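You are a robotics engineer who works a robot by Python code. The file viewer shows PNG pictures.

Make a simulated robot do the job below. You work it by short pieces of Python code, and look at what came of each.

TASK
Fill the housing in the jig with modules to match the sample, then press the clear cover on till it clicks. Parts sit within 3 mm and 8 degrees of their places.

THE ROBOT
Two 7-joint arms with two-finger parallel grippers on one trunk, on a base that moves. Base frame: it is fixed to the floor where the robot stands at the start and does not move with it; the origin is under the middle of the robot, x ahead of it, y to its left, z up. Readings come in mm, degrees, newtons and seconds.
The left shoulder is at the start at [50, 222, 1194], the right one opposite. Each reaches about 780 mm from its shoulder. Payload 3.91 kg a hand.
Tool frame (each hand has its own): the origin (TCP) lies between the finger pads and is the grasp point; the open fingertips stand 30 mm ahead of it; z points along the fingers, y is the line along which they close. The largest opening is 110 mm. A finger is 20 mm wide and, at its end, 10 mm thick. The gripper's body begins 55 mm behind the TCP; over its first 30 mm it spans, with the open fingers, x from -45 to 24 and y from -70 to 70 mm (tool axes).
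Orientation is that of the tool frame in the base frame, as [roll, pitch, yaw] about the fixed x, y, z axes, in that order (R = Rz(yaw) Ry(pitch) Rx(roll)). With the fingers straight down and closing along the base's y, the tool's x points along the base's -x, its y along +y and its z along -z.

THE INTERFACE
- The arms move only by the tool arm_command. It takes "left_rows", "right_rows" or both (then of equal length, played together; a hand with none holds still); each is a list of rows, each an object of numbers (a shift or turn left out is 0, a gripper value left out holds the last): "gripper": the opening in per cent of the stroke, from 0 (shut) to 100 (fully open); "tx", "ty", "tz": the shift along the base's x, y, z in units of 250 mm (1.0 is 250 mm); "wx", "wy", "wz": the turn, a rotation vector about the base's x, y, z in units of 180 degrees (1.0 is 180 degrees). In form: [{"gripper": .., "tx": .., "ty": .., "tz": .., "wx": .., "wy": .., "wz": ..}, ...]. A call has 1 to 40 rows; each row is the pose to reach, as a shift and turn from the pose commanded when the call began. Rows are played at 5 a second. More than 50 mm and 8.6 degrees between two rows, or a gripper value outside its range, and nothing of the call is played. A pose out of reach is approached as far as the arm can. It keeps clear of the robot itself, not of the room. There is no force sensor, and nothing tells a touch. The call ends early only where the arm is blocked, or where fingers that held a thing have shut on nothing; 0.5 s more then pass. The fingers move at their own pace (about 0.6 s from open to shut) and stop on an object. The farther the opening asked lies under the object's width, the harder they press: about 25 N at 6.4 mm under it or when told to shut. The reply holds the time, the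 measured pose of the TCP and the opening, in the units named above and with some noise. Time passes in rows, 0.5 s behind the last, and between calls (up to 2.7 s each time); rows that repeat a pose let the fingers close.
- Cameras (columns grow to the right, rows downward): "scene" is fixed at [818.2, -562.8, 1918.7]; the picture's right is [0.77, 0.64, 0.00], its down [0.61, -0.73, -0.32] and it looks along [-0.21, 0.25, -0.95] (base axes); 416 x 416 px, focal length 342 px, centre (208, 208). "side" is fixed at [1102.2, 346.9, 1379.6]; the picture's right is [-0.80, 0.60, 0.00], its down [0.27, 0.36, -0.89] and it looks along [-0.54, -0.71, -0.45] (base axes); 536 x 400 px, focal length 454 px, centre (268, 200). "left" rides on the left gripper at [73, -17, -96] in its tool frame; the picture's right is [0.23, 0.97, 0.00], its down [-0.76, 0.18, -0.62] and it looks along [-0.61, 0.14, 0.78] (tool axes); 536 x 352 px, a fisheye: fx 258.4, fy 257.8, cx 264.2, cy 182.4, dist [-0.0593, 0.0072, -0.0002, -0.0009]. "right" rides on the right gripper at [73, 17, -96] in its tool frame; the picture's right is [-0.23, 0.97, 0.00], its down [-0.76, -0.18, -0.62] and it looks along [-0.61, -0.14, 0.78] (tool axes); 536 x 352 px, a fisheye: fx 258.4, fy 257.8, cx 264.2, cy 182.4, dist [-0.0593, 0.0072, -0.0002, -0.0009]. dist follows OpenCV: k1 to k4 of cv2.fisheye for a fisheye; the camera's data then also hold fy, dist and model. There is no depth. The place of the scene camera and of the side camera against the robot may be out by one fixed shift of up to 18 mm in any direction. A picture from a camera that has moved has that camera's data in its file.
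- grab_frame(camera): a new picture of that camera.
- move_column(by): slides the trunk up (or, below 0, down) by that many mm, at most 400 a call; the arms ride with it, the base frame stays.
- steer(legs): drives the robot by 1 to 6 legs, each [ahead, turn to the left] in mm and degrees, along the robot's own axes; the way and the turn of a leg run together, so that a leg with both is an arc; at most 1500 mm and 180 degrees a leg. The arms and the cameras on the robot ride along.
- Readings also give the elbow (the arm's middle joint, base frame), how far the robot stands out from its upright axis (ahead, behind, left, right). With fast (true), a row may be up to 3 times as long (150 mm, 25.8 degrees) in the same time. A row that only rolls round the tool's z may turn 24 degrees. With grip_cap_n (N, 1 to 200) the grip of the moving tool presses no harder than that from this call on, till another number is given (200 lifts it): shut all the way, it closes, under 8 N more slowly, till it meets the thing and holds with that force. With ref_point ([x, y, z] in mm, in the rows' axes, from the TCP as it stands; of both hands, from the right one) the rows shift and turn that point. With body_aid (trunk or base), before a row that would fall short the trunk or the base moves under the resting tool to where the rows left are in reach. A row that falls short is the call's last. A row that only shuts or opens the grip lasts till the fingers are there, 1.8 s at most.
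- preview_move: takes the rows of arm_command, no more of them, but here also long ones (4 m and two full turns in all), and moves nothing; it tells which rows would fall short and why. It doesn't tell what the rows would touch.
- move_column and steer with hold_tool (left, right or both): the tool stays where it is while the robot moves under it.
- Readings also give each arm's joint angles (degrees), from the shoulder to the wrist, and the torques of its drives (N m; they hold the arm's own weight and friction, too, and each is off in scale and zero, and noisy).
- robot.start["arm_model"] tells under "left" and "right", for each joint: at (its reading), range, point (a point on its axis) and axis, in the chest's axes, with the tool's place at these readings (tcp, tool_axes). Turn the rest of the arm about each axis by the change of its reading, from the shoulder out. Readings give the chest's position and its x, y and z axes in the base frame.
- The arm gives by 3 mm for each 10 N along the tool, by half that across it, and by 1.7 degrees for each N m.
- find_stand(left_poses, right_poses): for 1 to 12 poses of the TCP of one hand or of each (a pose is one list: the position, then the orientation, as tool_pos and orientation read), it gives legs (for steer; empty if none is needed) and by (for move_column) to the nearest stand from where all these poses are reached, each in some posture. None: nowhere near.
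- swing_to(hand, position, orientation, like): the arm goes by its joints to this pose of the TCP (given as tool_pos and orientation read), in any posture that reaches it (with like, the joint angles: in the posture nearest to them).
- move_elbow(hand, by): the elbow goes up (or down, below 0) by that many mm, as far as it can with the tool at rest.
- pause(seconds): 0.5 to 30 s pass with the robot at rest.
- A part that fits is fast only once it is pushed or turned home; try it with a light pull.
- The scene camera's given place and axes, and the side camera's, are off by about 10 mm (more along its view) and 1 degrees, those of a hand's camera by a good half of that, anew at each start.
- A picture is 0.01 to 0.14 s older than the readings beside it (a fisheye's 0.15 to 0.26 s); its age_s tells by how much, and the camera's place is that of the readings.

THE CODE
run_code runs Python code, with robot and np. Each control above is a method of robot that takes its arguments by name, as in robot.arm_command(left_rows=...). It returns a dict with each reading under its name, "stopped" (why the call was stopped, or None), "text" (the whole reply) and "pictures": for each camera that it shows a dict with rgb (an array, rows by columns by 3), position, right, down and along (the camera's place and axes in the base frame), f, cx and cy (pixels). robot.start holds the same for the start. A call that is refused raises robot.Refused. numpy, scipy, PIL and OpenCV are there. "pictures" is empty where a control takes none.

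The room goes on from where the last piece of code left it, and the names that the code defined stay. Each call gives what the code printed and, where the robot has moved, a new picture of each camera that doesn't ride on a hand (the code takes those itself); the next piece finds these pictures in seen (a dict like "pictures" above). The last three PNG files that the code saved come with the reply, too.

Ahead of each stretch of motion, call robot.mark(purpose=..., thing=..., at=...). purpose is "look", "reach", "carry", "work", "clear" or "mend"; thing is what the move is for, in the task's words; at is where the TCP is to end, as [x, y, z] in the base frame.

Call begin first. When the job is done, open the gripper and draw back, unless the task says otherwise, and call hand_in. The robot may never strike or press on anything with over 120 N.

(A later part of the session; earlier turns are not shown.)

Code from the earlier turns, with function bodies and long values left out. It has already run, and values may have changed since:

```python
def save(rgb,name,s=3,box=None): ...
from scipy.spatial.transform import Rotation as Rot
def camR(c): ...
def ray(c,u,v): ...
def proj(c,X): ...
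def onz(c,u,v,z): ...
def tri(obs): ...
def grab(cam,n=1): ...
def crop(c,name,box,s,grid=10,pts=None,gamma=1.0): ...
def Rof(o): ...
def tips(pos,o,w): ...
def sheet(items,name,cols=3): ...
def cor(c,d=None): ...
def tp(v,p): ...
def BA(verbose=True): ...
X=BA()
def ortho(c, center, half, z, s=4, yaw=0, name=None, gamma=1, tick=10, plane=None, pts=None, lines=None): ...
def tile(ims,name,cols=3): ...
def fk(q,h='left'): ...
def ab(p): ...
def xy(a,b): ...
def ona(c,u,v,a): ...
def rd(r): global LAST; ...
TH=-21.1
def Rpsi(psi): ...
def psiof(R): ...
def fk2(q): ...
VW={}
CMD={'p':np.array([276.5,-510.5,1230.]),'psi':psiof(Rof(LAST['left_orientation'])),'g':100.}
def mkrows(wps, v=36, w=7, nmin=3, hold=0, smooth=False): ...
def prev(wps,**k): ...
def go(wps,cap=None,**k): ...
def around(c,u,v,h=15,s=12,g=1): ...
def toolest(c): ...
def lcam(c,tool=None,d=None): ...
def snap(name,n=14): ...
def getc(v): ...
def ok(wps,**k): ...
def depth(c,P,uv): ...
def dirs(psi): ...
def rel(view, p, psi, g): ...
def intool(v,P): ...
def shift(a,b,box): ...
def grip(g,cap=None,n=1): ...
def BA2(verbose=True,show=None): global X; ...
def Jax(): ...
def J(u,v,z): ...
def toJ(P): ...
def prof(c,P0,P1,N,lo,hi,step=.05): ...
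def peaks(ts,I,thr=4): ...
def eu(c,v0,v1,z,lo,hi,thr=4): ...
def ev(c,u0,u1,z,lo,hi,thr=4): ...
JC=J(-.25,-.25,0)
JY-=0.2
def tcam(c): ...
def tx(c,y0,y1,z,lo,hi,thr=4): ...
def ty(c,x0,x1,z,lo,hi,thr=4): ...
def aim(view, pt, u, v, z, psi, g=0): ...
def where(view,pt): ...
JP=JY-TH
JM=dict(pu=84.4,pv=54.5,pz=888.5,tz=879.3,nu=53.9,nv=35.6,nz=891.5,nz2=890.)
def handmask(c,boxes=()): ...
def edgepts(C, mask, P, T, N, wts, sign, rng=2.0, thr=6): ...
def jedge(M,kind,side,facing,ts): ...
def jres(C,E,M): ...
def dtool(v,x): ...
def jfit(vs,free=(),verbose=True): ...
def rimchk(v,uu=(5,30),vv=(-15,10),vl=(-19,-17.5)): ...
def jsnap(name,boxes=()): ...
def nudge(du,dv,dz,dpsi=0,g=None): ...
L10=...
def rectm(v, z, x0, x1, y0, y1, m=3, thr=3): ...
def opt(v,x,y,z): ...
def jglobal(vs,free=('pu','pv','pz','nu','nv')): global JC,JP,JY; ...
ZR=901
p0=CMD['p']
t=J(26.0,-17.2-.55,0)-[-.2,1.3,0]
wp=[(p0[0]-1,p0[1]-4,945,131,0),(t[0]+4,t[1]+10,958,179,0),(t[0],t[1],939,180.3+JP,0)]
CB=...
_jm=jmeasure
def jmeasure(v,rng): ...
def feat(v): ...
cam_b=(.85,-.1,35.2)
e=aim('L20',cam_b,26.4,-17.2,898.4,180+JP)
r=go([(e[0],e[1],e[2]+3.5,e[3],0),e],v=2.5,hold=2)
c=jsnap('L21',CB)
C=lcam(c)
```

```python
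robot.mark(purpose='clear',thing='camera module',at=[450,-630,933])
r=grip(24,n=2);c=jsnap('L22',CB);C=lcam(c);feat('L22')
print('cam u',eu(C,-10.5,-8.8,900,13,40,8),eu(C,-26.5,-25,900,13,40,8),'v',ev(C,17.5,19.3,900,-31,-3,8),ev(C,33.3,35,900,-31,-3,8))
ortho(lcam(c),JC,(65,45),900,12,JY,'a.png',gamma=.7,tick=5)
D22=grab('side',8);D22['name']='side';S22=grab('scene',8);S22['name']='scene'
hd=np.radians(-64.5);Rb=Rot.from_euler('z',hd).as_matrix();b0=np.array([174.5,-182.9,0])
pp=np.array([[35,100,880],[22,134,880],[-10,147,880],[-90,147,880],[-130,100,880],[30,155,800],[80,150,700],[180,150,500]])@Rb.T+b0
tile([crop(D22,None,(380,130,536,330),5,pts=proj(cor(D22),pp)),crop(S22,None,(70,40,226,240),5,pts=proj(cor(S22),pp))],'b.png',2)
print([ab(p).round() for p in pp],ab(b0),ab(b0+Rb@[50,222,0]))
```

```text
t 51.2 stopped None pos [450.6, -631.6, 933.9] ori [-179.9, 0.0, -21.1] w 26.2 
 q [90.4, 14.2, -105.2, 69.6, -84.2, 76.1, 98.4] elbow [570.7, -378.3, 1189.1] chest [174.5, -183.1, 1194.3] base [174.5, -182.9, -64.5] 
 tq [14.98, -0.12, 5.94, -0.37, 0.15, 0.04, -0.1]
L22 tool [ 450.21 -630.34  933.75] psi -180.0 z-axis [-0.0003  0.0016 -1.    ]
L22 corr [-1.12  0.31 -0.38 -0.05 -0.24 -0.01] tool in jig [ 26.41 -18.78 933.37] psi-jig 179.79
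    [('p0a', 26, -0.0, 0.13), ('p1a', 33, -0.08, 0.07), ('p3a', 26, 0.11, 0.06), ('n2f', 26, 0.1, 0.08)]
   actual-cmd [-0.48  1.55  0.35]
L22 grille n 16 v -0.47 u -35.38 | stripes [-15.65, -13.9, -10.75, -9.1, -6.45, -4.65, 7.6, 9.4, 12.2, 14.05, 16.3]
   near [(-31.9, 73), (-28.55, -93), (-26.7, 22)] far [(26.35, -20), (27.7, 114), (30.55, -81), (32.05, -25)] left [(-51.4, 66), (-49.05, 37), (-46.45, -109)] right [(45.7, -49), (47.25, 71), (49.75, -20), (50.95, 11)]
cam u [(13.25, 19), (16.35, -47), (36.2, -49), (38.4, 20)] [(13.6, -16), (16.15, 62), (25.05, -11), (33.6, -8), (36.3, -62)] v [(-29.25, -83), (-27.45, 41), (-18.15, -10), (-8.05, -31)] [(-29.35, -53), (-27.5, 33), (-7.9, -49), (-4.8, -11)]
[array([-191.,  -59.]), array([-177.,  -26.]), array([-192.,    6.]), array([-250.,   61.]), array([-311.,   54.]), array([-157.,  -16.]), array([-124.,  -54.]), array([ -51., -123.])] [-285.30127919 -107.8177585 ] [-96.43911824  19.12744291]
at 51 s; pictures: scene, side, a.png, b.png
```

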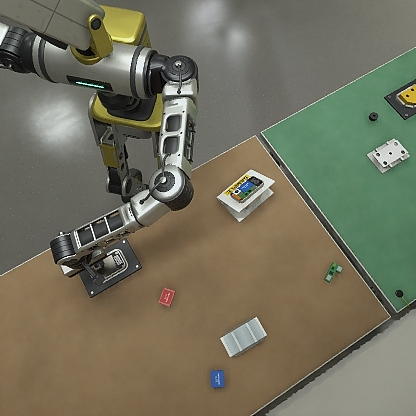

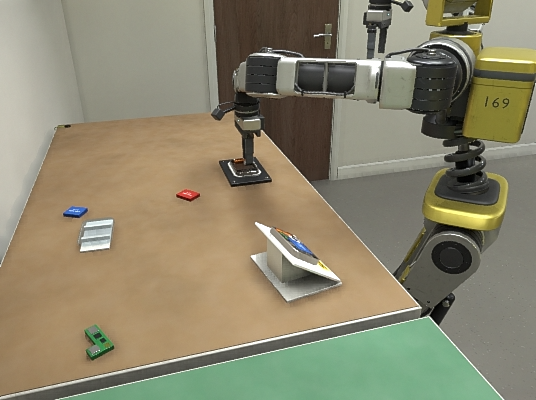

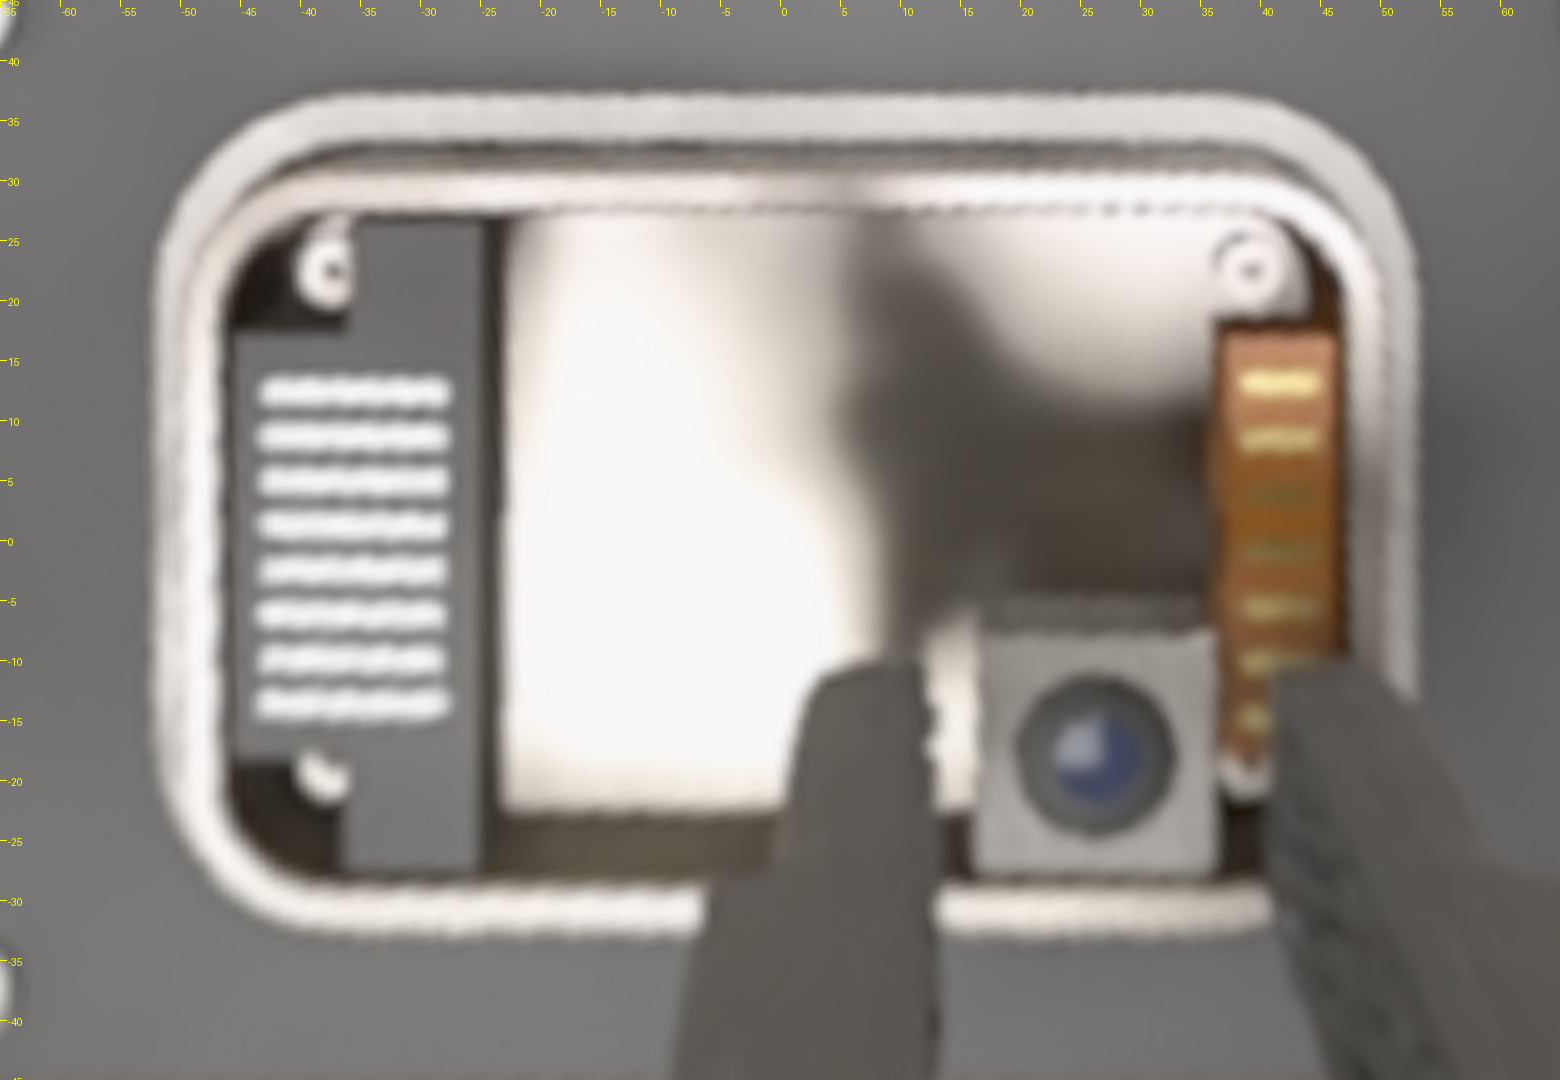

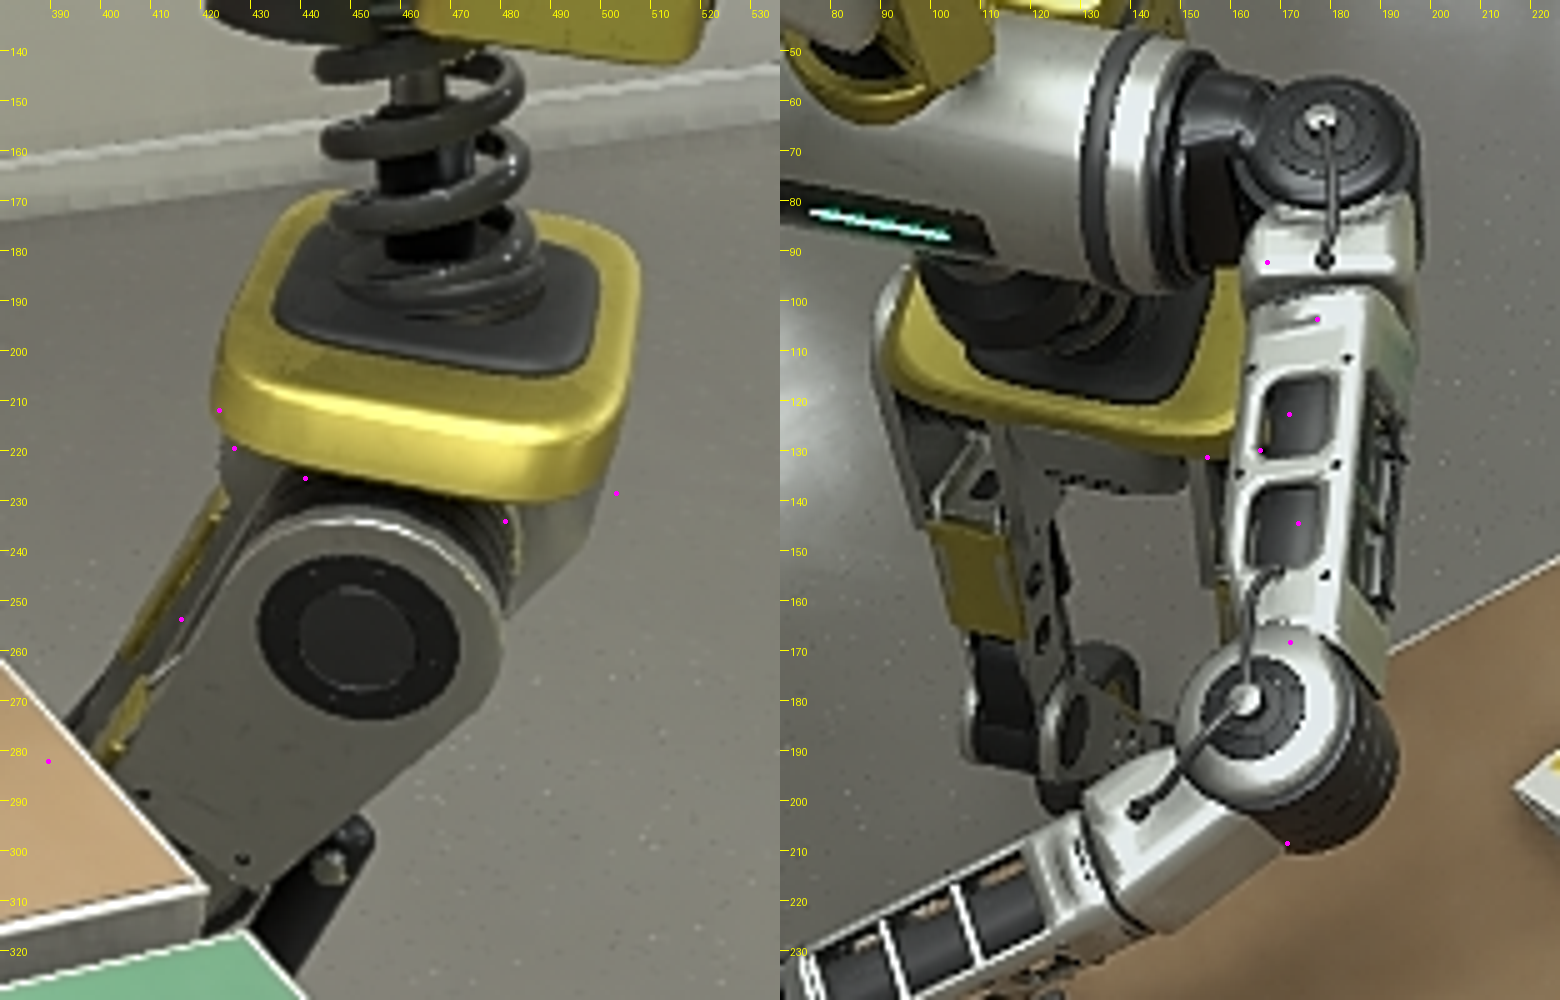

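```python
def virt(p,psi,d=180,turn=-5):
    h=np.radians(-64.5);b1=b0+d*np.array([np.cos(h+np.radians(turn/2)),np.sin(h+np.radians(turn/2)),0])
    q=b0+Rot.from_euler('z',-turn,degrees=True).apply(np.array(p,float)-b1);return q,psi-turn
def prevlong(ps):
    rows=[{'tx':(q[0]-CMD['p'][0])/250,'ty':(q[1]-CMD['p'][1])/250,'tz':(q[2]-CMD['p'][2])/250,'wz':(s-CMD['psi'])/180} for q,s in ps]
    print(robot.preview_move(left_rows=rows)['text'])
up0=(CMD['p']+[0,0,40],180)
prevlong([up0,virt((750,-420,980),190),virt((1009,-215,945),207),virt((1009,-215,912),207)])
prevlong([up0,virt((750,-600,980),120),virt((917,-652,945),65),virt((917,-652,912),65)])
prevlong([up0,virt((750,-600,980),120),virt((911,-522,920),90),virt((476,-612,940),90),virt((476,-612,940),0)])
```

```text
every row is in reach
every row is in reach
every row is in reach
at 51 s; pictures: scene, side
```

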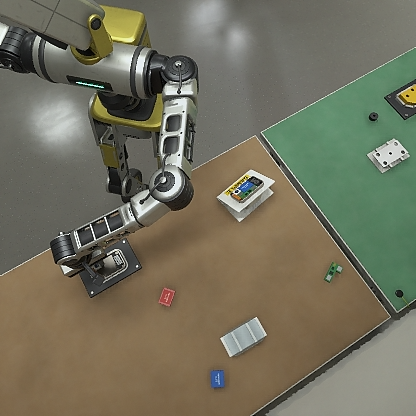

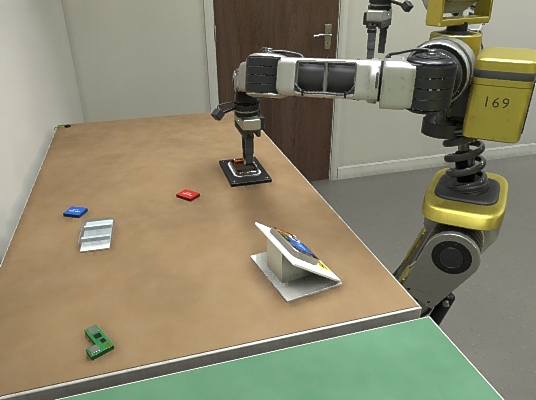

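```python
p0=CMD['p']
wp=[(p0[0]+3,p0[1]+3,966,181,28),(790,-390,990,195,70)]
if ok(wp):
    robot.mark(purpose='reach',thing='circuit board module',at=[1009,-215,913])
    r=go(wp)
    STAND=2
    r=rd(robot.steer(legs=[[176,-5]],hold_tool='left'));print(r['text'][:300])
    b=r['robot x, y, heading'];Rb=Rot.from_euler('z',b[2],degrees=True).as_matrix();b0=np.array([b[0],b[1],0]);print(ab(b0),ab(b0+Rb@[50,222,0]),ab(b0+Rb@[22,134,0]))
```

```text
18 rows: every row is in reach
cmd [ 790. -390.  990.  195.   70.]
t 55.4 stopped None pos [792.1, -387.7, 989.5] ori [-179.8, -0.2, -6.1] w 78.2 
 q [101.4, 71.5, -107.8, 81.6, -85.6, 83.8, 68.0] elbow [694.7, -119.5, 1210.1] chest [175.0, -185.1, 1193.6] base [174.5, -182.9, -64.5] 
 tq [10.27, -2.31, 6.43, -0.36, 0.1, 0.03, -0.1]
t 62.1 stopped stopped in leg 1: the robot was blocked (the scanner: something stands in the base's way); the commanded pose is now the measured one pos [793.1, -386.2, 990.6] ori [179.9, 0.1, -6.0] w 78.2 
 q [105.0, 108.0, -103.6, 114.0, -93.8, 92.5, 69.3] elbow [701.6, -109.9, 1170.1] chest [231.4, -316.5, 1192.6] base [232.1, -317.4, -68.5] 
 tq [3.29, -2.42, 6.24, 0.6, 0.14, 0.03, -0.12]
t: 62.1
left_tool_pos: [793.1, -386.2, 990.6]
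left_orientation: [179.9, 0.1, -6.0]
left_width: 78.2
left_joint angles: [105.0, 108.0, -103.6, 114.0, -93.8, 92.5, 69.3]
left_joint torques: [3.29, -2.42, 6.24, 0.6, 0.14, 0.03, -0.12]
left_elbow: [701.6, -109.9, 1170.1]
right_tool_pos: [8.7, -726.6, 11
[-183.14358489 -212.56419279] [ 14.11376693 -99.10258188] [ -69.61530388 -138.05694877]
at 62 s; pictures: scene, side
```

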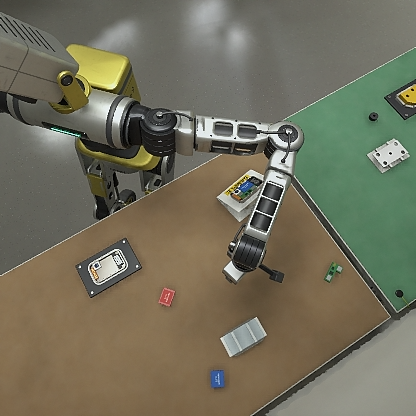

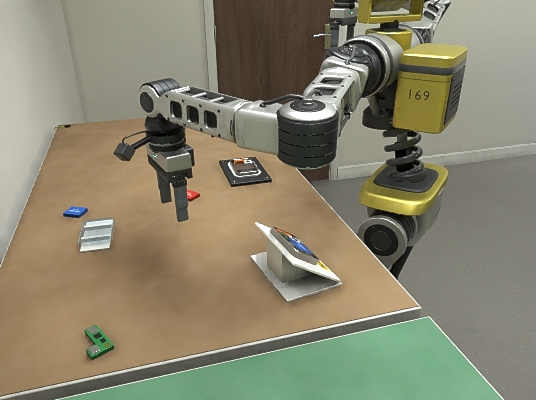

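```python
c=snap('L23');CMD.update(p=c['tool'][0].copy(),psi=psiof(c['tool'][1])%360)
print(CMD)
d=X['ch2']-X['ch1'];print(np.degrees(np.arctan2(d[1],d[0]))-TH)
ortho(lcam(L10),(1009,-215),45,886.4,9,TH+27,'a.png',tick=5,gamma=.8)
prevlong([((1009,-215,945),207),((1009,-215,912),207)])
prevlong([((800,-600,980),120),((917,-652,945),65),((917,-652,912),65)])
prevlong([((800,-600,980),120),((911,-522,920),90),((476,-612,940),90),((476,-612,940),0)])
print(robot.find_stand(left_poses=[[917,-652,913,180,0,65+TH-180],[911,-522,920,180,0,90+TH-180],[476,-612,932,180,0,90+TH-180],[476,-612,932,180,0,TH]])['text'])
```

```text
L23 tool [ 793.06 -385.41  990.44] psi -164.79 z-axis [-0.0024 -0.0015 -1.    ]
{'p': array([ 793.06036471, -385.40564582,  990.44188562]), 'psi': np.float64(195.20862159900736), 'g': np.float64(70.0)}
122.1673731944012
every row is in reach
left hand would fall short: row 2, 3 (row 2: the arm is stretched; short by 7.0 mm and 3.0 degrees; no clear posture reaches the last pose from here; it does with the base 100.0 mm ahead and 0.0 to the left; it does with the tool turned by [-22.0, -21.0, 0.0] degrees about the base axes; with body_aid the robot looks for a place from which the rows are in reach)
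every row is in reach
legs: [[0.0, -30.0]]
by: -200.0
at 62 s; pictures: scene, side, a.png
```

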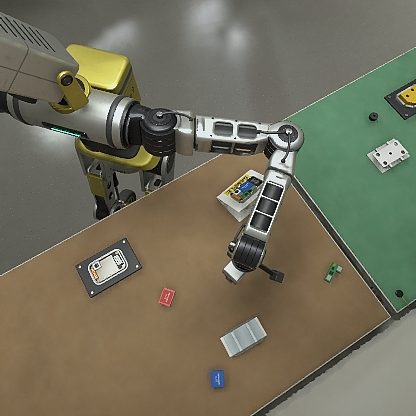

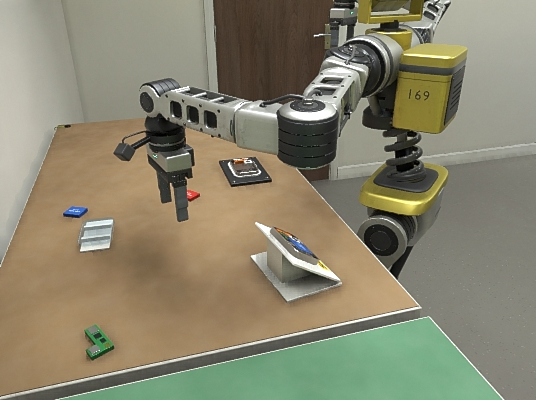

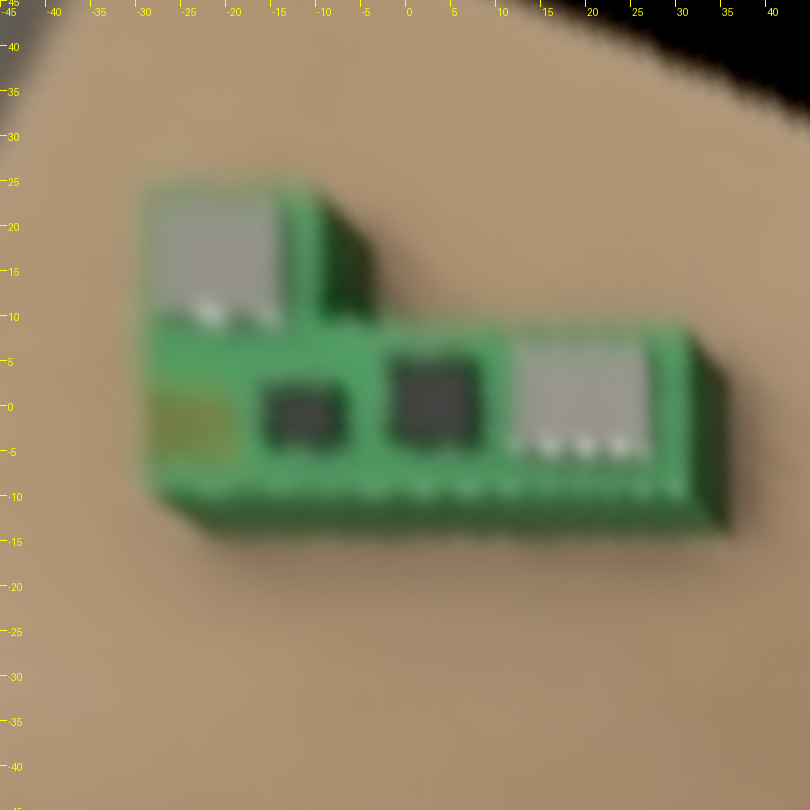

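```python
f,r_=dirs(27);t=np.array([1009,-215,0])+.7*r_+1.0*f
wp=[(t[0]-1,t[1]-1.5,941,207,72)]
if ok(wp,v=30):
    r=go(wp,v=30,hold=2);c=snap('L24')
    p,R=c['tool'];ortho(lcam(c),p,(50,35),886.4,14,TH+psiof(R),'b.png',tick=5,gamma=.8)
    rectm('L24',886.4,-30.3,30.3,-7.5,11,m=3.5,thr=6)
```

```text
12 rows: every row is in reach
cmd [1009.1 -217.1  941.   207.    72. ]
t 65.3 stopped None pos [1008.4, -215.3, 940.1] ori [180.0, 0.1, 6.2] w 78.2 
 q [104.6, 96.2, -118.5, 42.9, -80.6, 79.4, 21.0] elbow [727.9, -163.7, 1180.1] chest [230.8, -316.0, 1193.2] base [232.1, -317.4, -68.5] 
 tq [2.63, -3.28, 4.58, -0.31, 0.09, 0.07, -0.09]
L24 tool [1008.28 -216.28  940.7 ] psi -152.81 z-axis [-0.0017 -0.0014 -1.    ]
y -2.125 left [(-30.55, 27), (-27.75, 55)] right [(29.45, -50)]
y 5.625 left [(-30.5, 18), (-27.8, 25)] right [(29.45, -42)]
x -14.4 near [(-12.7, -7), (-10.65, 49), (-6.7, 25)] far [(8.0, -22)]
x 14.4 near [(-11.2, 13), (-9.4, -25)] far [(8.1, -26)]
camera 13.69 -70.51 152.57
at 65 s; pictures: scene, side, b.png
```

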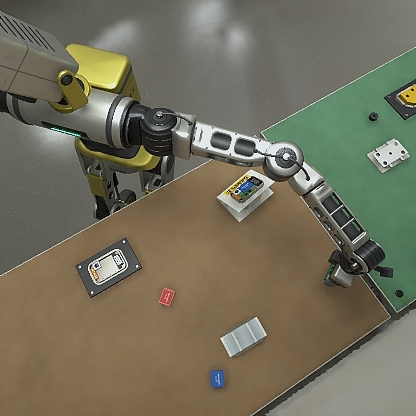

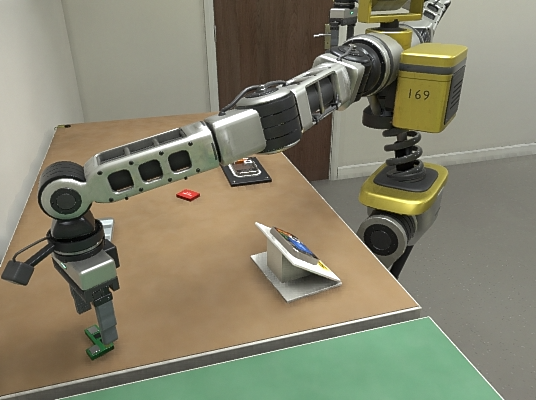

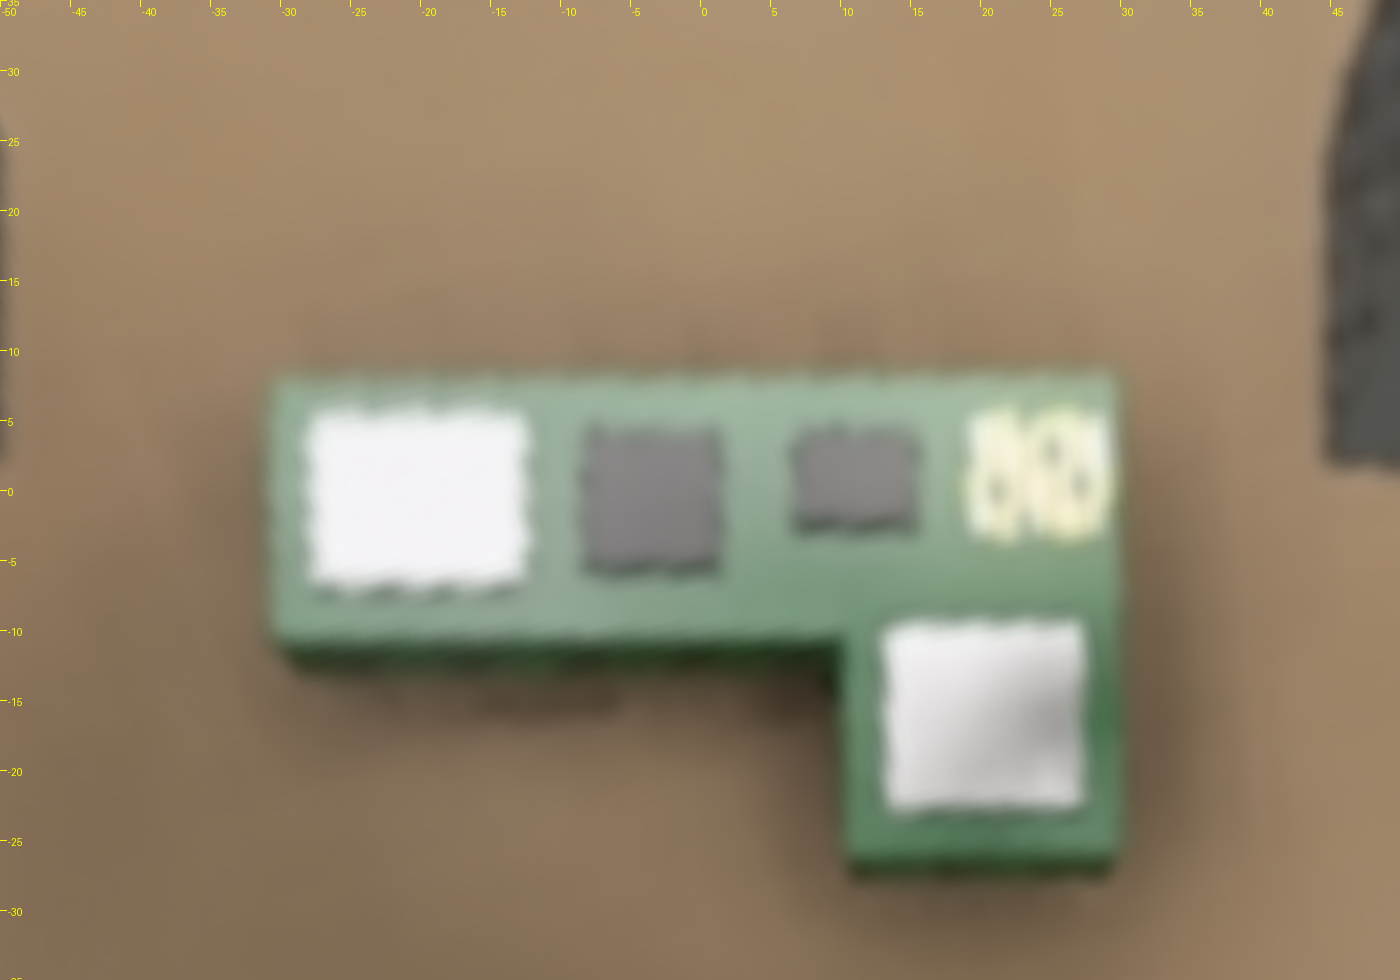

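```python
oc=opt('L24',-.5,-1.8,914.0);print(oc)
e=rel('L24',oc,207.2,62)
r=go([(e[0],e[1]+.3,e[2]-.2,e[3],62)],v=10,hold=2);c=snap('L25')
rectm('L25',886.4,-30,30,-8.8,9.9,m=3,thr=6)
D25=grab('side',12);D25['name']='side';p,R=c['tool'];crop(D25,'b.png',(70,300,134,368),13,grid=5,gamma=.7)
```

```text
[1010.11916057 -216.58943226  914.        ]
cmd [1010.9 -217.1  914.1  207.    62. ]
t 66.7 stopped None pos [1009.9, -217.3, 912.7] ori [180.0, 0.1, 6.2] w 68.3 
 q [100.6, 92.8, -127.6, 39.2, -68.8, 73.1, 18.0] elbow [734.4, -176.7, 1181.6] chest [230.8, -316.0, 1193.2] base [232.1, -317.4, -68.5] 
 tq [3.63, -2.08, 4.02, -1.69, 0.08, 0.05, -0.1]
L25 tool [1009.95 -216.35  914.15] psi -152.81 z-axis [-0.0023  0.0004 -1.    ]
y -3.3750000000000004 left [(-30.75, 38), (-27.9, 50)] right [(29.2, -27)]
y 4.475 left [(-30.7, 34), (-27.95, 56)] right [(27.6, 20), (29.15, -68)]
x -14.25 near [(-12.35, -12), (-8.95, 52)] far [(7.45, -29), (9.4, -19)]
x 14.25 near [(-9.45, 14), (-7.9, -17)] far [(7.25, -7), (9.4, -17)]
camera 13.51 -70.55 126.02
at 67 s; pictures: scene, side, b.png
```

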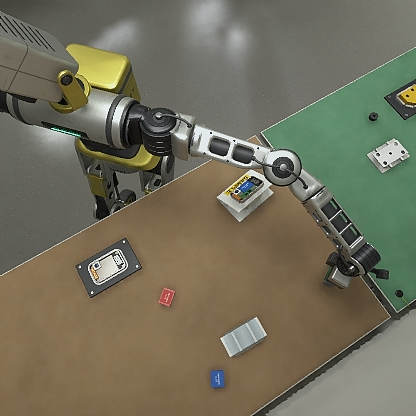

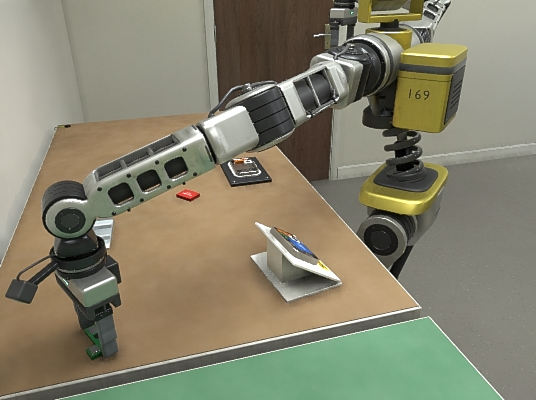

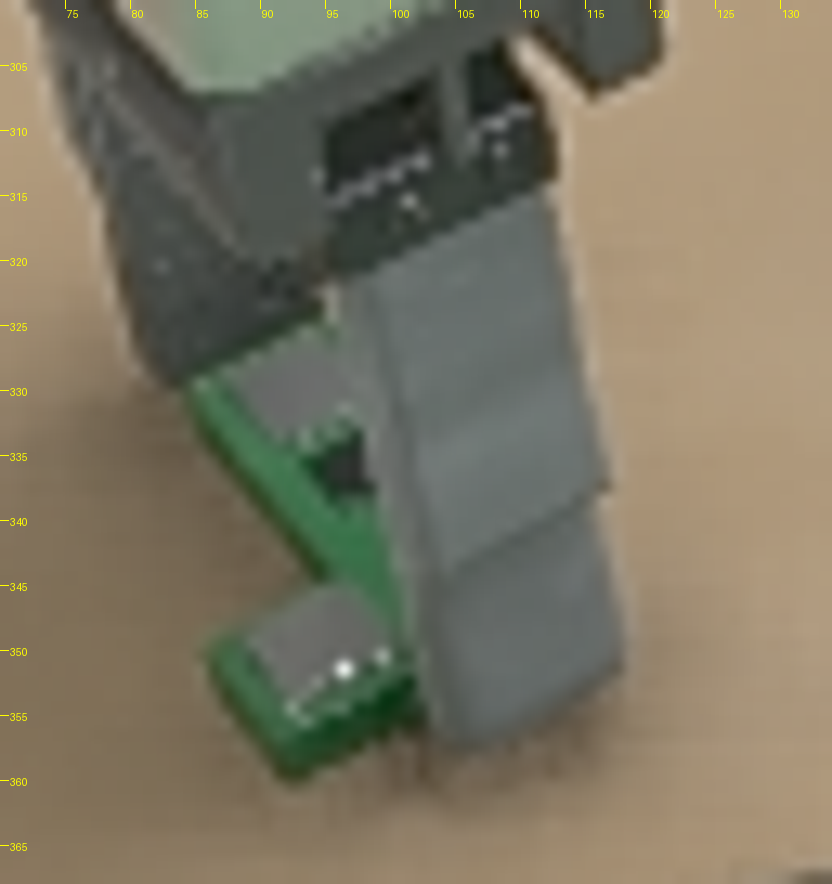

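```python
r=grip(0,14);c=snap('L26');ZB=27.7
def boardm(c):
    print(' far',tx(c,-26,-12,ZB,-12,-8.3),tx(c,-8,8,ZB,-12,-8.3),tx(c,12,26,ZB,-12,-8.3),'\n near',tx(c,-6,6,ZB,7,15,6),tx(c,14,26,ZB,7,15,6),'\n leg',tx(c,-27,-13,ZB,22.5,29,6),ty(c,14,23,ZB,-33,-28,6),ty(c,15,23,ZB,-12,-8,6),'shield',ty(c,-4,3,ZB,10,29,15),tx(c,14,25,ZB,-8.5,6.5,15))
boardm(c)
p0=CMD['p'];t=J(5.9,17.5,0)-[-1,1,0]
wp=[(p0[0]-8,p0[1]-5,948,203,0),(800,-490,985,105,0),(t[0]+10,t[1]+3,960,3,0),(t[0],t[1],939,JP-.2,0)]
if 58<r['left_width']<61.5 and ok(wp,w=8):
    robot.mark(purpose='carry',thing='circuit board module',at=[490,-624,933])
    r=go(wp,w=8,hold=2);BB=[((-10,13),(-31,31),(26,35)),((0,27),(-31,-9),(26,35))];c=jsnap('L27',BB);boardm(c);feat('L27')
    ortho(lcam(c),JC,(65,45),900,12,JY,'a.png',gamma=.7,tick=5)
```

```text
t 68.3 stopped None pos [1010.9, -216.3, 914.0] ori [180.0, 0.1, 6.2] w 60.4 
 q [100.5, 92.5, -127.8, 38.8, -68.2, 73.0, 17.8] elbow [736.5, -177.3, 1180.8] chest [230.8, -316.0, 1193.2] base [232.1, -317.4, -68.5] 
 tq [2.93, -2.9, 3.56, -2.26, 0.21, -0.04, -0.16]
L26 tool [1010.96 -216.82  914.16] psi -152.87 z-axis [-0.002  -0.0009 -1.    ]
 far [(-9.35, 16)] [(-9.4, 19)] [(-9.25, 18), (-8.7, 18)] 
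 near [(9.0, -48), (12.5, 10)] [(8.95, -45), (12.3, 10)] 
 leg [(24.65, -18), (27.05, 18)] [(-30.2, 11)] [(-10.6, -24)] shield [(12.25, 69), (27.5, -86)] [(-7.35, 57), (4.75, -81)]
31 rows: every row is in reach
cmd [ 491.3 -624.8  939.    -0.     0. ]
t 75.0 stopped None pos [491.4, -624.4, 937.9] ori [179.9, 0.1, 159.0] w 60.4 
 q [91.4, 39.1, -105.9, 114.3, -95.4, 75.9, -56.6] elbow [704.7, -447.5, 1200.4] chest [230.7, -317.4, 1198.4] base [232.1, -317.4, -68.5] 
 tq [11.96, 0.37, 6.23, 0.65, 0.26, 0.08, -0.17]
L27 tool [ 491.16 -624.69  937.63] psi 0.08 z-axis [ 0.0011  0.     -1.    ]
L27 corr [-0.    0.57  1.97  0.    0.17  0.11] tool in jig [  5.88  18.42 939.59] psi-jig -0.01
    [('p0a', 30, -0.1, 0.04), ('p1a', 28, -0.05, 0.13), ('p2a', 23, 0.1, 0.06), ('n0a', 11, 0.2, 0.12), ('n3f', 26, 0.1, 0.1)]
   actual-cmd [-0.14  0.69  0.59]
 far [(-9.75, 10)] [(-9.8, 12)] [(-9.85, 6), (-8.55, 6)] 
 near [(9.35, -9), (12.4, -7)] [(9.3, -8), (12.4, -8)] 
 leg [(23.6, 7), (24.8, -13), (27.25, -28), (28.85, 10)] [(-30.1, -26), (-28.2, 10)] [(-10.5, -25)] shield [(12.3, 32), (27.55, -33)] [(-7.4, 30), (5.2, -40)]
L27 grille n 16 v 0.09 u -35.25 | stripes [-14.85, -13.15, -10.2, -8.45, -5.5, -3.8, -0.9, 0.9, 3.8, 5.6, 8.1, 12.55]
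   near [(-32.35, 15), (-30.55, 70), (-28.0, -99)] far [] left [(-51.35, 76), (-49.1, -51), (-46.45, -39)] right [(45.95, -18), (47.45, 22), (50.3, 58)]
at 75 s; pictures: scene, side, a.png
```

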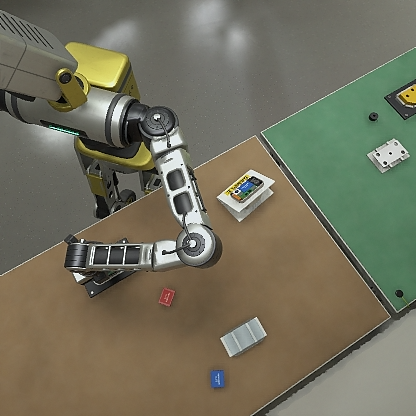

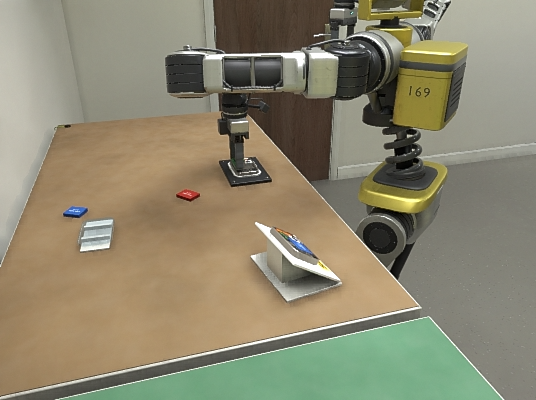

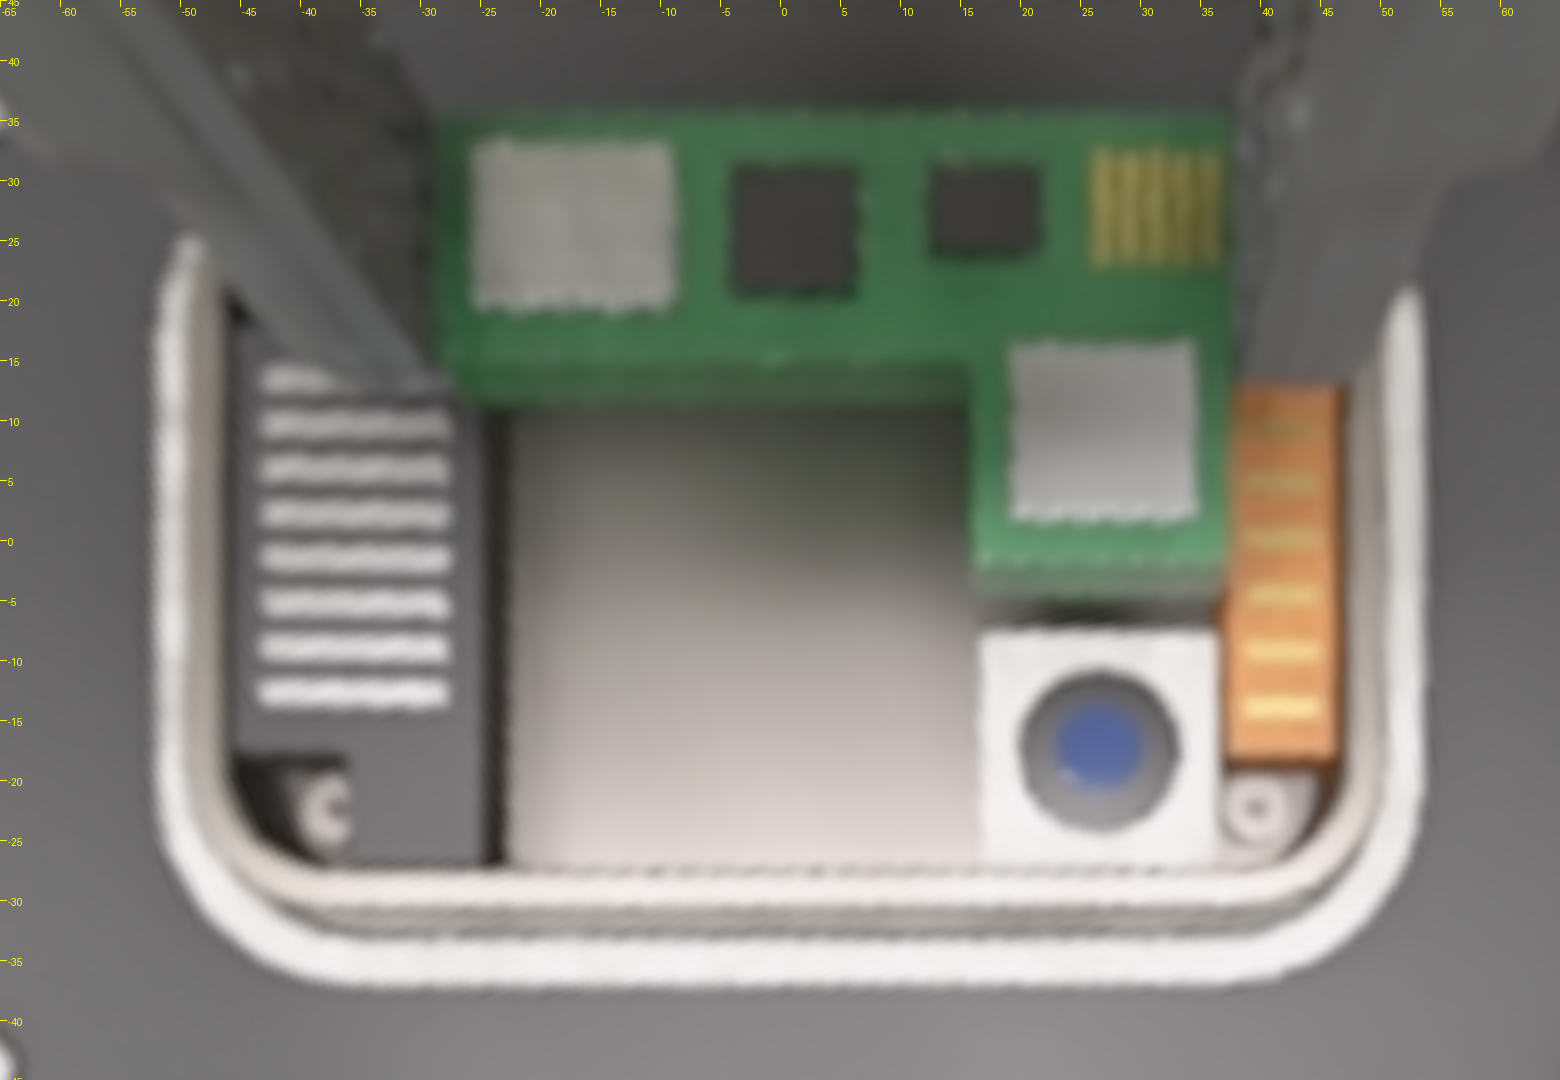

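```python
JV=['L6','L7','L9','L13','L15','L20','L22','L27'];jglobal(JV,('pu','pv','pz','nu','nv','nz','nz2'))
def feat2(v):
    C=lcam(VW[v]);g=[p[0] for p in eu(C,-13,8,900.5,-44.8,-26.5,15)];s=[p[0] for p in ev(C,-41,-31,900.5,-15.7,7.3,15)]
    o=[p[0] for p in eu(C,-6,8,900,35.8,46.6,6)]
    print(v,'grille u',g,np.mean(g).round(2),'v',len(s),np.mean(s).round(2),'orange',o,'cam u',[p[0] for p in eu(C,-10.2,-8.8,900,14,38,20)],'v',[p[0] for p in ev(C,17.5,19.3,900,-12,-5,20)+ev(C,33.3,35,900,-12,-5,20)],'lens',[p[0] for p in ev(C,25.5,27.5,900.3,-26,-9.3,20)],'spk edge',eu(C,-15,8,900,-27,-24,3))
for v in('L22','L27'):feat(v);feat2(v)
bd=np.array([[-9.5,30,34.4],[-9.5,-30.1,34.4],[24.7,-30.1,34.4],[24.7,-10.5,34.4],[9.2,30,34.4]]);print(where('L27',bd))
```

```text
JC [ 475.99 -612.17    0.  ] JY -20.92 {'pu': 84.41, 'pv': 54.34, 'pz': 888.35, 'tz': 879.6, 'nu': 55.49, 'nv': 36.6, 'nz': 891.97, 'nz2': 892.67} [0.2  0.2  0.03 0.27 0.19 0.5  0.49 0.17 1.99 0.79]
L6 [ 0.1  -0.29 -0.31  0.    0.   -0.01] [-37.37  -2.   944.83] cam [ -24.3  -72.  1043.6]
L7 [-0.01  0.11 -0.63  0.01  0.04 -0.01] [-34.35   0.24 937.61] cam [ -21.3  -69.7 1036.4]
L9 [-0.24 -0.61 -0.01 -0.06  0.03 -0.05] [-36.75   0.44 931.98] cam [ -22.9  -70.  1030.3]
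L13 [ 0.32  0.14  0.2   0.05  0.02 -0.01] [ 40.31   0.53 940.4 ] cam [  27.4   70.8 1039. ]
L15 [ 0.28  0.36  0.11  0.03 -0.03 -0.09] [ 41.55  -1.37 932.37] cam [  28.    68.8 1030.9]
L20 [ 0.47 -0.47  0.12 -0.02 -0.03  0.06] [ 26.05 -16.95 939.45] cam [  12.2   53.4 1037.8]
L22 [-0.68  0.04 -0.47 -0.01 -0.02  0.03] [ 26.39 -18.25 933.27] cam [  13.1   52.2 1031.7]
L27 [-0.53  0.53  1.84 -0.02 -0.01  0.08] [  5.97  17.95 939.47] cam [  19.5  -52.5 1037.8]
L22 grille n 16 v -0.05 u -35.3 | stripes [-15.2, -10.25, -8.65, -6.0, -4.15, 8.1, 9.85, 12.65, 14.55]
   near [(-31.5, 72), (-28.15, -93), (-26.35, 20)] far [(26.75, -21), (28.1, 114), (30.95, -81), (32.5, -25)] left [(-51.35, 67), (-49.0, 37), (-46.45, -106)] right [(45.6, -47), (47.2, 68), (49.65, -18), (50.85, 10), (51.85, -10)]
L22 grille u [-43.0, -27.65] -35.33 v 12 -3.76 orange [37.05, 45.95] cam u [16.4, 36.2] v [-7.6, -7.4] lens [-24.25, -18.2, -10.55] spk edge [(-26.85, -5), (-25.05, -33)]
L27 grille n 16 v -0.3 u -35.15 | stripes [-15.3, -13.6, -10.65, -8.9, -5.95, -4.2, -1.35, 0.45, 3.35, 5.15, 7.65, 12.1]
   near [(-32.7, 15), (-30.95, 70), (-28.35, -99)] far [] left [(-51.25, 77), (-49.0, -52), (-46.4, -36)] right [(45.95, -17), (47.45, 20), (50.3, 59)]
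L27 grille u [-42.8, -27.4] -35.1 v 12 -4.0 orange [37.55, 46.05] cam u [16.8, 36.4, 37.65] v [-8.15, -8.15] lens [-24.85, -21.15, -11.35] spk edge [(-26.8, -11), (-24.7, -27)]
[[-24.03  27.5  905.08]
 [ 36.07  27.48 905.08]
 [ 36.05  -6.72 905.03]
 [ 16.45  -6.71 905.03]
 [-24.04   8.8  905.06]]
at 75 s; pictures: none, as the robot has not moved
```

```python
r=go([nudge(.25,-.3,-3.3)],v=2,nmin=2,hold=2);c=jsnap('L28',BB);print(where('L28',bd));feat2('L28')
```

```text
cmd [ 490.9 -624.9  935.7   -0.     0. ]
t 76.3 stopped None pos [491.1, -626.2, 936.4] ori [-180.0, 0.1, 159.1] w 60.4 
 q [91.2, 38.9, -105.9, 113.9, -95.5, 75.9, -56.7] elbow [705.1, -444.7, 1198.6] chest [230.6, -317.2, 1198.3] base [232.1, -317.4, -68.5] 
 tq [11.02, -0.07, 5.63, 0.96, 0.23, -0.02, -0.14]
L28 tool [ 491.35 -626.14  936.09] psi 0.17 z-axis [ 0.0026 -0.0011 -1.    ]
L28 corr [-0.57  0.51  0.26 -0.01  0.02  0.02] tool in jig [  7.3   18.61 936.35] psi-jig 0.01
    [('p0a', 30, 0.0, 0.06), ('p1a', 29, -0.0, 0.07), ('p2a', 23, -0.0, 0.05), ('n0a', 11, 0.1, 0.12), ('n3f', 26, -0.0, 0.13)]
   actual-cmd [-0.15 -0.69  0.65]
[[-22.69  28.2  901.96]
 [ 37.41  28.21 901.98]
 [ 37.41  -5.99 901.89]
 [ 17.81  -5.99 901.88]
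 [-22.69   9.5  901.91]]
L28 grille u [-42.85, -27.4] -35.12 v 12 -4.03 orange [36.1, 38.5, 46.1] cam u [16.8, 36.4, 37.65] v [-8.2, -8.1, -5.7] lens [-24.85, -20.75, -11.3] spk edge [(-26.8, -11), (-24.65, -26)]
at 76 s; pictures: scene, side
```

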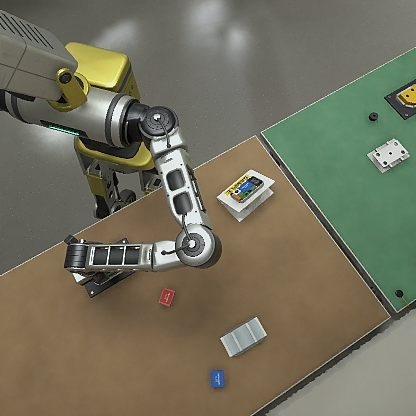

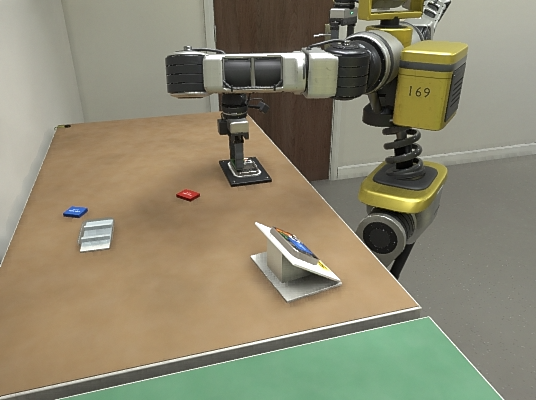

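```python
r=go([nudge(-1.0,-1.0,0)],v=1,nmin=2,hold=2);c=jsnap('L29',BB);print(where('L29',bd));boardm(c)
```

```text
cmd [ 490.3 -623.6  935.7   -0.     0. ]
t 77.6 stopped None pos [489.9, -624.1, 935.7] ori [-180.0, 0.1, 159.1] w 60.4 
 q [91.1, 38.9, -106.0, 114.1, -95.6, 75.8, -56.5] elbow [702.5, -445.6, 1196.7] chest [230.7, -317.3, 1198.3] base [232.1, -317.4, -68.5] 
 tq [11.78, 0.45, 6.23, 0.74, 0.16, 0.03, -0.12]
L29 tool [ 490.47 -624.66  935.28] psi 0.17 z-axis [ 0.0017 -0.0001 -1.    ]
L29 corr [-0.45 -0.06 -0.09 -0.03  0.02 -0.  ] tool in jig [  6.72  17.58 935.19] psi-jig -0.02
    [('p0a', 30, 0.0, 0.07), ('p1a', 28, -0.0, 0.07), ('p2a', 23, -0.0, 0.07), ('n0a', 11, 0.1, 0.12), ('n3f', 26, -0.0, 0.12)]
   actual-cmd [-0.33 -1.08 -0.51]
[[-23.27  27.14 900.8 ]
 [ 36.83  27.12 900.8 ]
 [ 36.82  -7.08 900.76]
 [ 17.22  -7.07 900.75]
 [-23.28   8.44 900.78]]
 far [(-10.3, 17), (-8.75, -8)] [(-10.1, 15)] [(-10.2, 8)] 
 near [(9.35, -10), (12.35, -6)] [(9.25, -8)] 
 leg [(23.5, 6), (24.8, -17), (26.9, -23), (28.3, 111)] [(-30.1, -29), (-28.2, 10)] [(-10.5, -25)] shield [(12.25, 32), (27.5, -34)] [(-7.35, 29), (5.2, -40)]
at 78 s; pictures: scene, side
```

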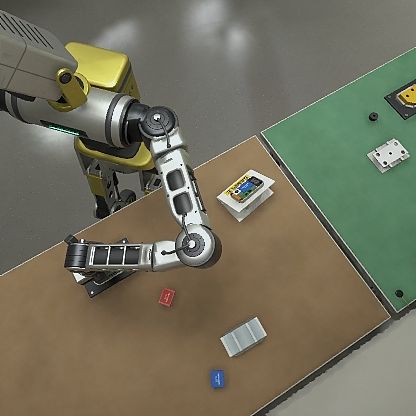

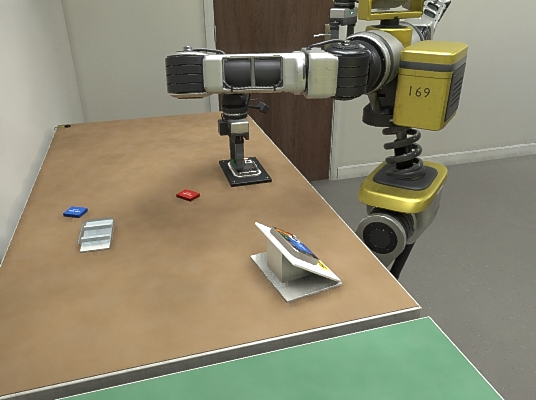

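```python
r=go([nudge(-.45,0,-2.2)],v=1,nmin=2,hold=2);c=jsnap('L30',BB);print(where('L30',bd));boardm(c);feat2('L30')
```

```text
cmd [ 490.5 -623.2  933.5   -0.     0. ]
t 79.1 stopped None pos [490.2, -623.1, 934.3] ori [-180.0, 0.1, 159.1] w 60.4 
 q [91.0, 39.1, -106.1, 114.3, -95.9, 75.7, -56.4] elbow [705.6, -446.5, 1197.9] chest [230.7, -317.3, 1198.3] base [232.1, -317.4, -68.5] 
 tq [11.55, -0.38, 6.27, 0.59, 0.21, 0.06, -0.13]
L30 tool [ 490.75 -623.74  934.33] psi 0.15 z-axis [ 0.002  -0.0004 -1.    ]
L30 corr [-0.56  0.22 -0.04  0.01  0.02  0.02] tool in jig [  5.53  17.32 934.29] psi-jig -0.01
    [('p0a', 30, -0.0, 0.06), ('p1a', 27, 0.0, 0.07), ('p2a', 23, -0.0, 0.07), ('n3f', 26, 0.0, 0.13)]
   actual-cmd [-0.31 -0.29  0.79]
[[-24.48  26.89 899.92]
 [ 35.62  26.87 899.9 ]
 [ 35.61  -7.33 899.84]
 [ 16.01  -7.32 899.85]
 [-24.48   8.19 899.89]]
 far [(-11.0, 25), (-9.25, -16)] [(-10.85, 20), (-9.05, -9)] [(-10.95, 15), (-9.35, -10)] 
 near [(9.3, -11)] [(9.25, -9)] 
 leg [(23.6, 7), (24.8, -15), (27.75, 94)] [(-31.05, -41), (-30.0, 25), (-28.2, 10)] [(-10.5, -24)] shield [(12.25, 32), (27.5, -35)] [(-7.4, 30), (5.2, -41)]
L30 grille u [-43.1, -27.75] -35.42 v 12 -3.86 orange [36.35, 37.45, 45.95] cam u [16.65, 36.2, 37.5] v [-8.05, -8.15] lens [-24.8, -11.25] spk edge [(-26.8, -3), (-25.0, -25)]
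at 79 s; pictures: scene, side
```

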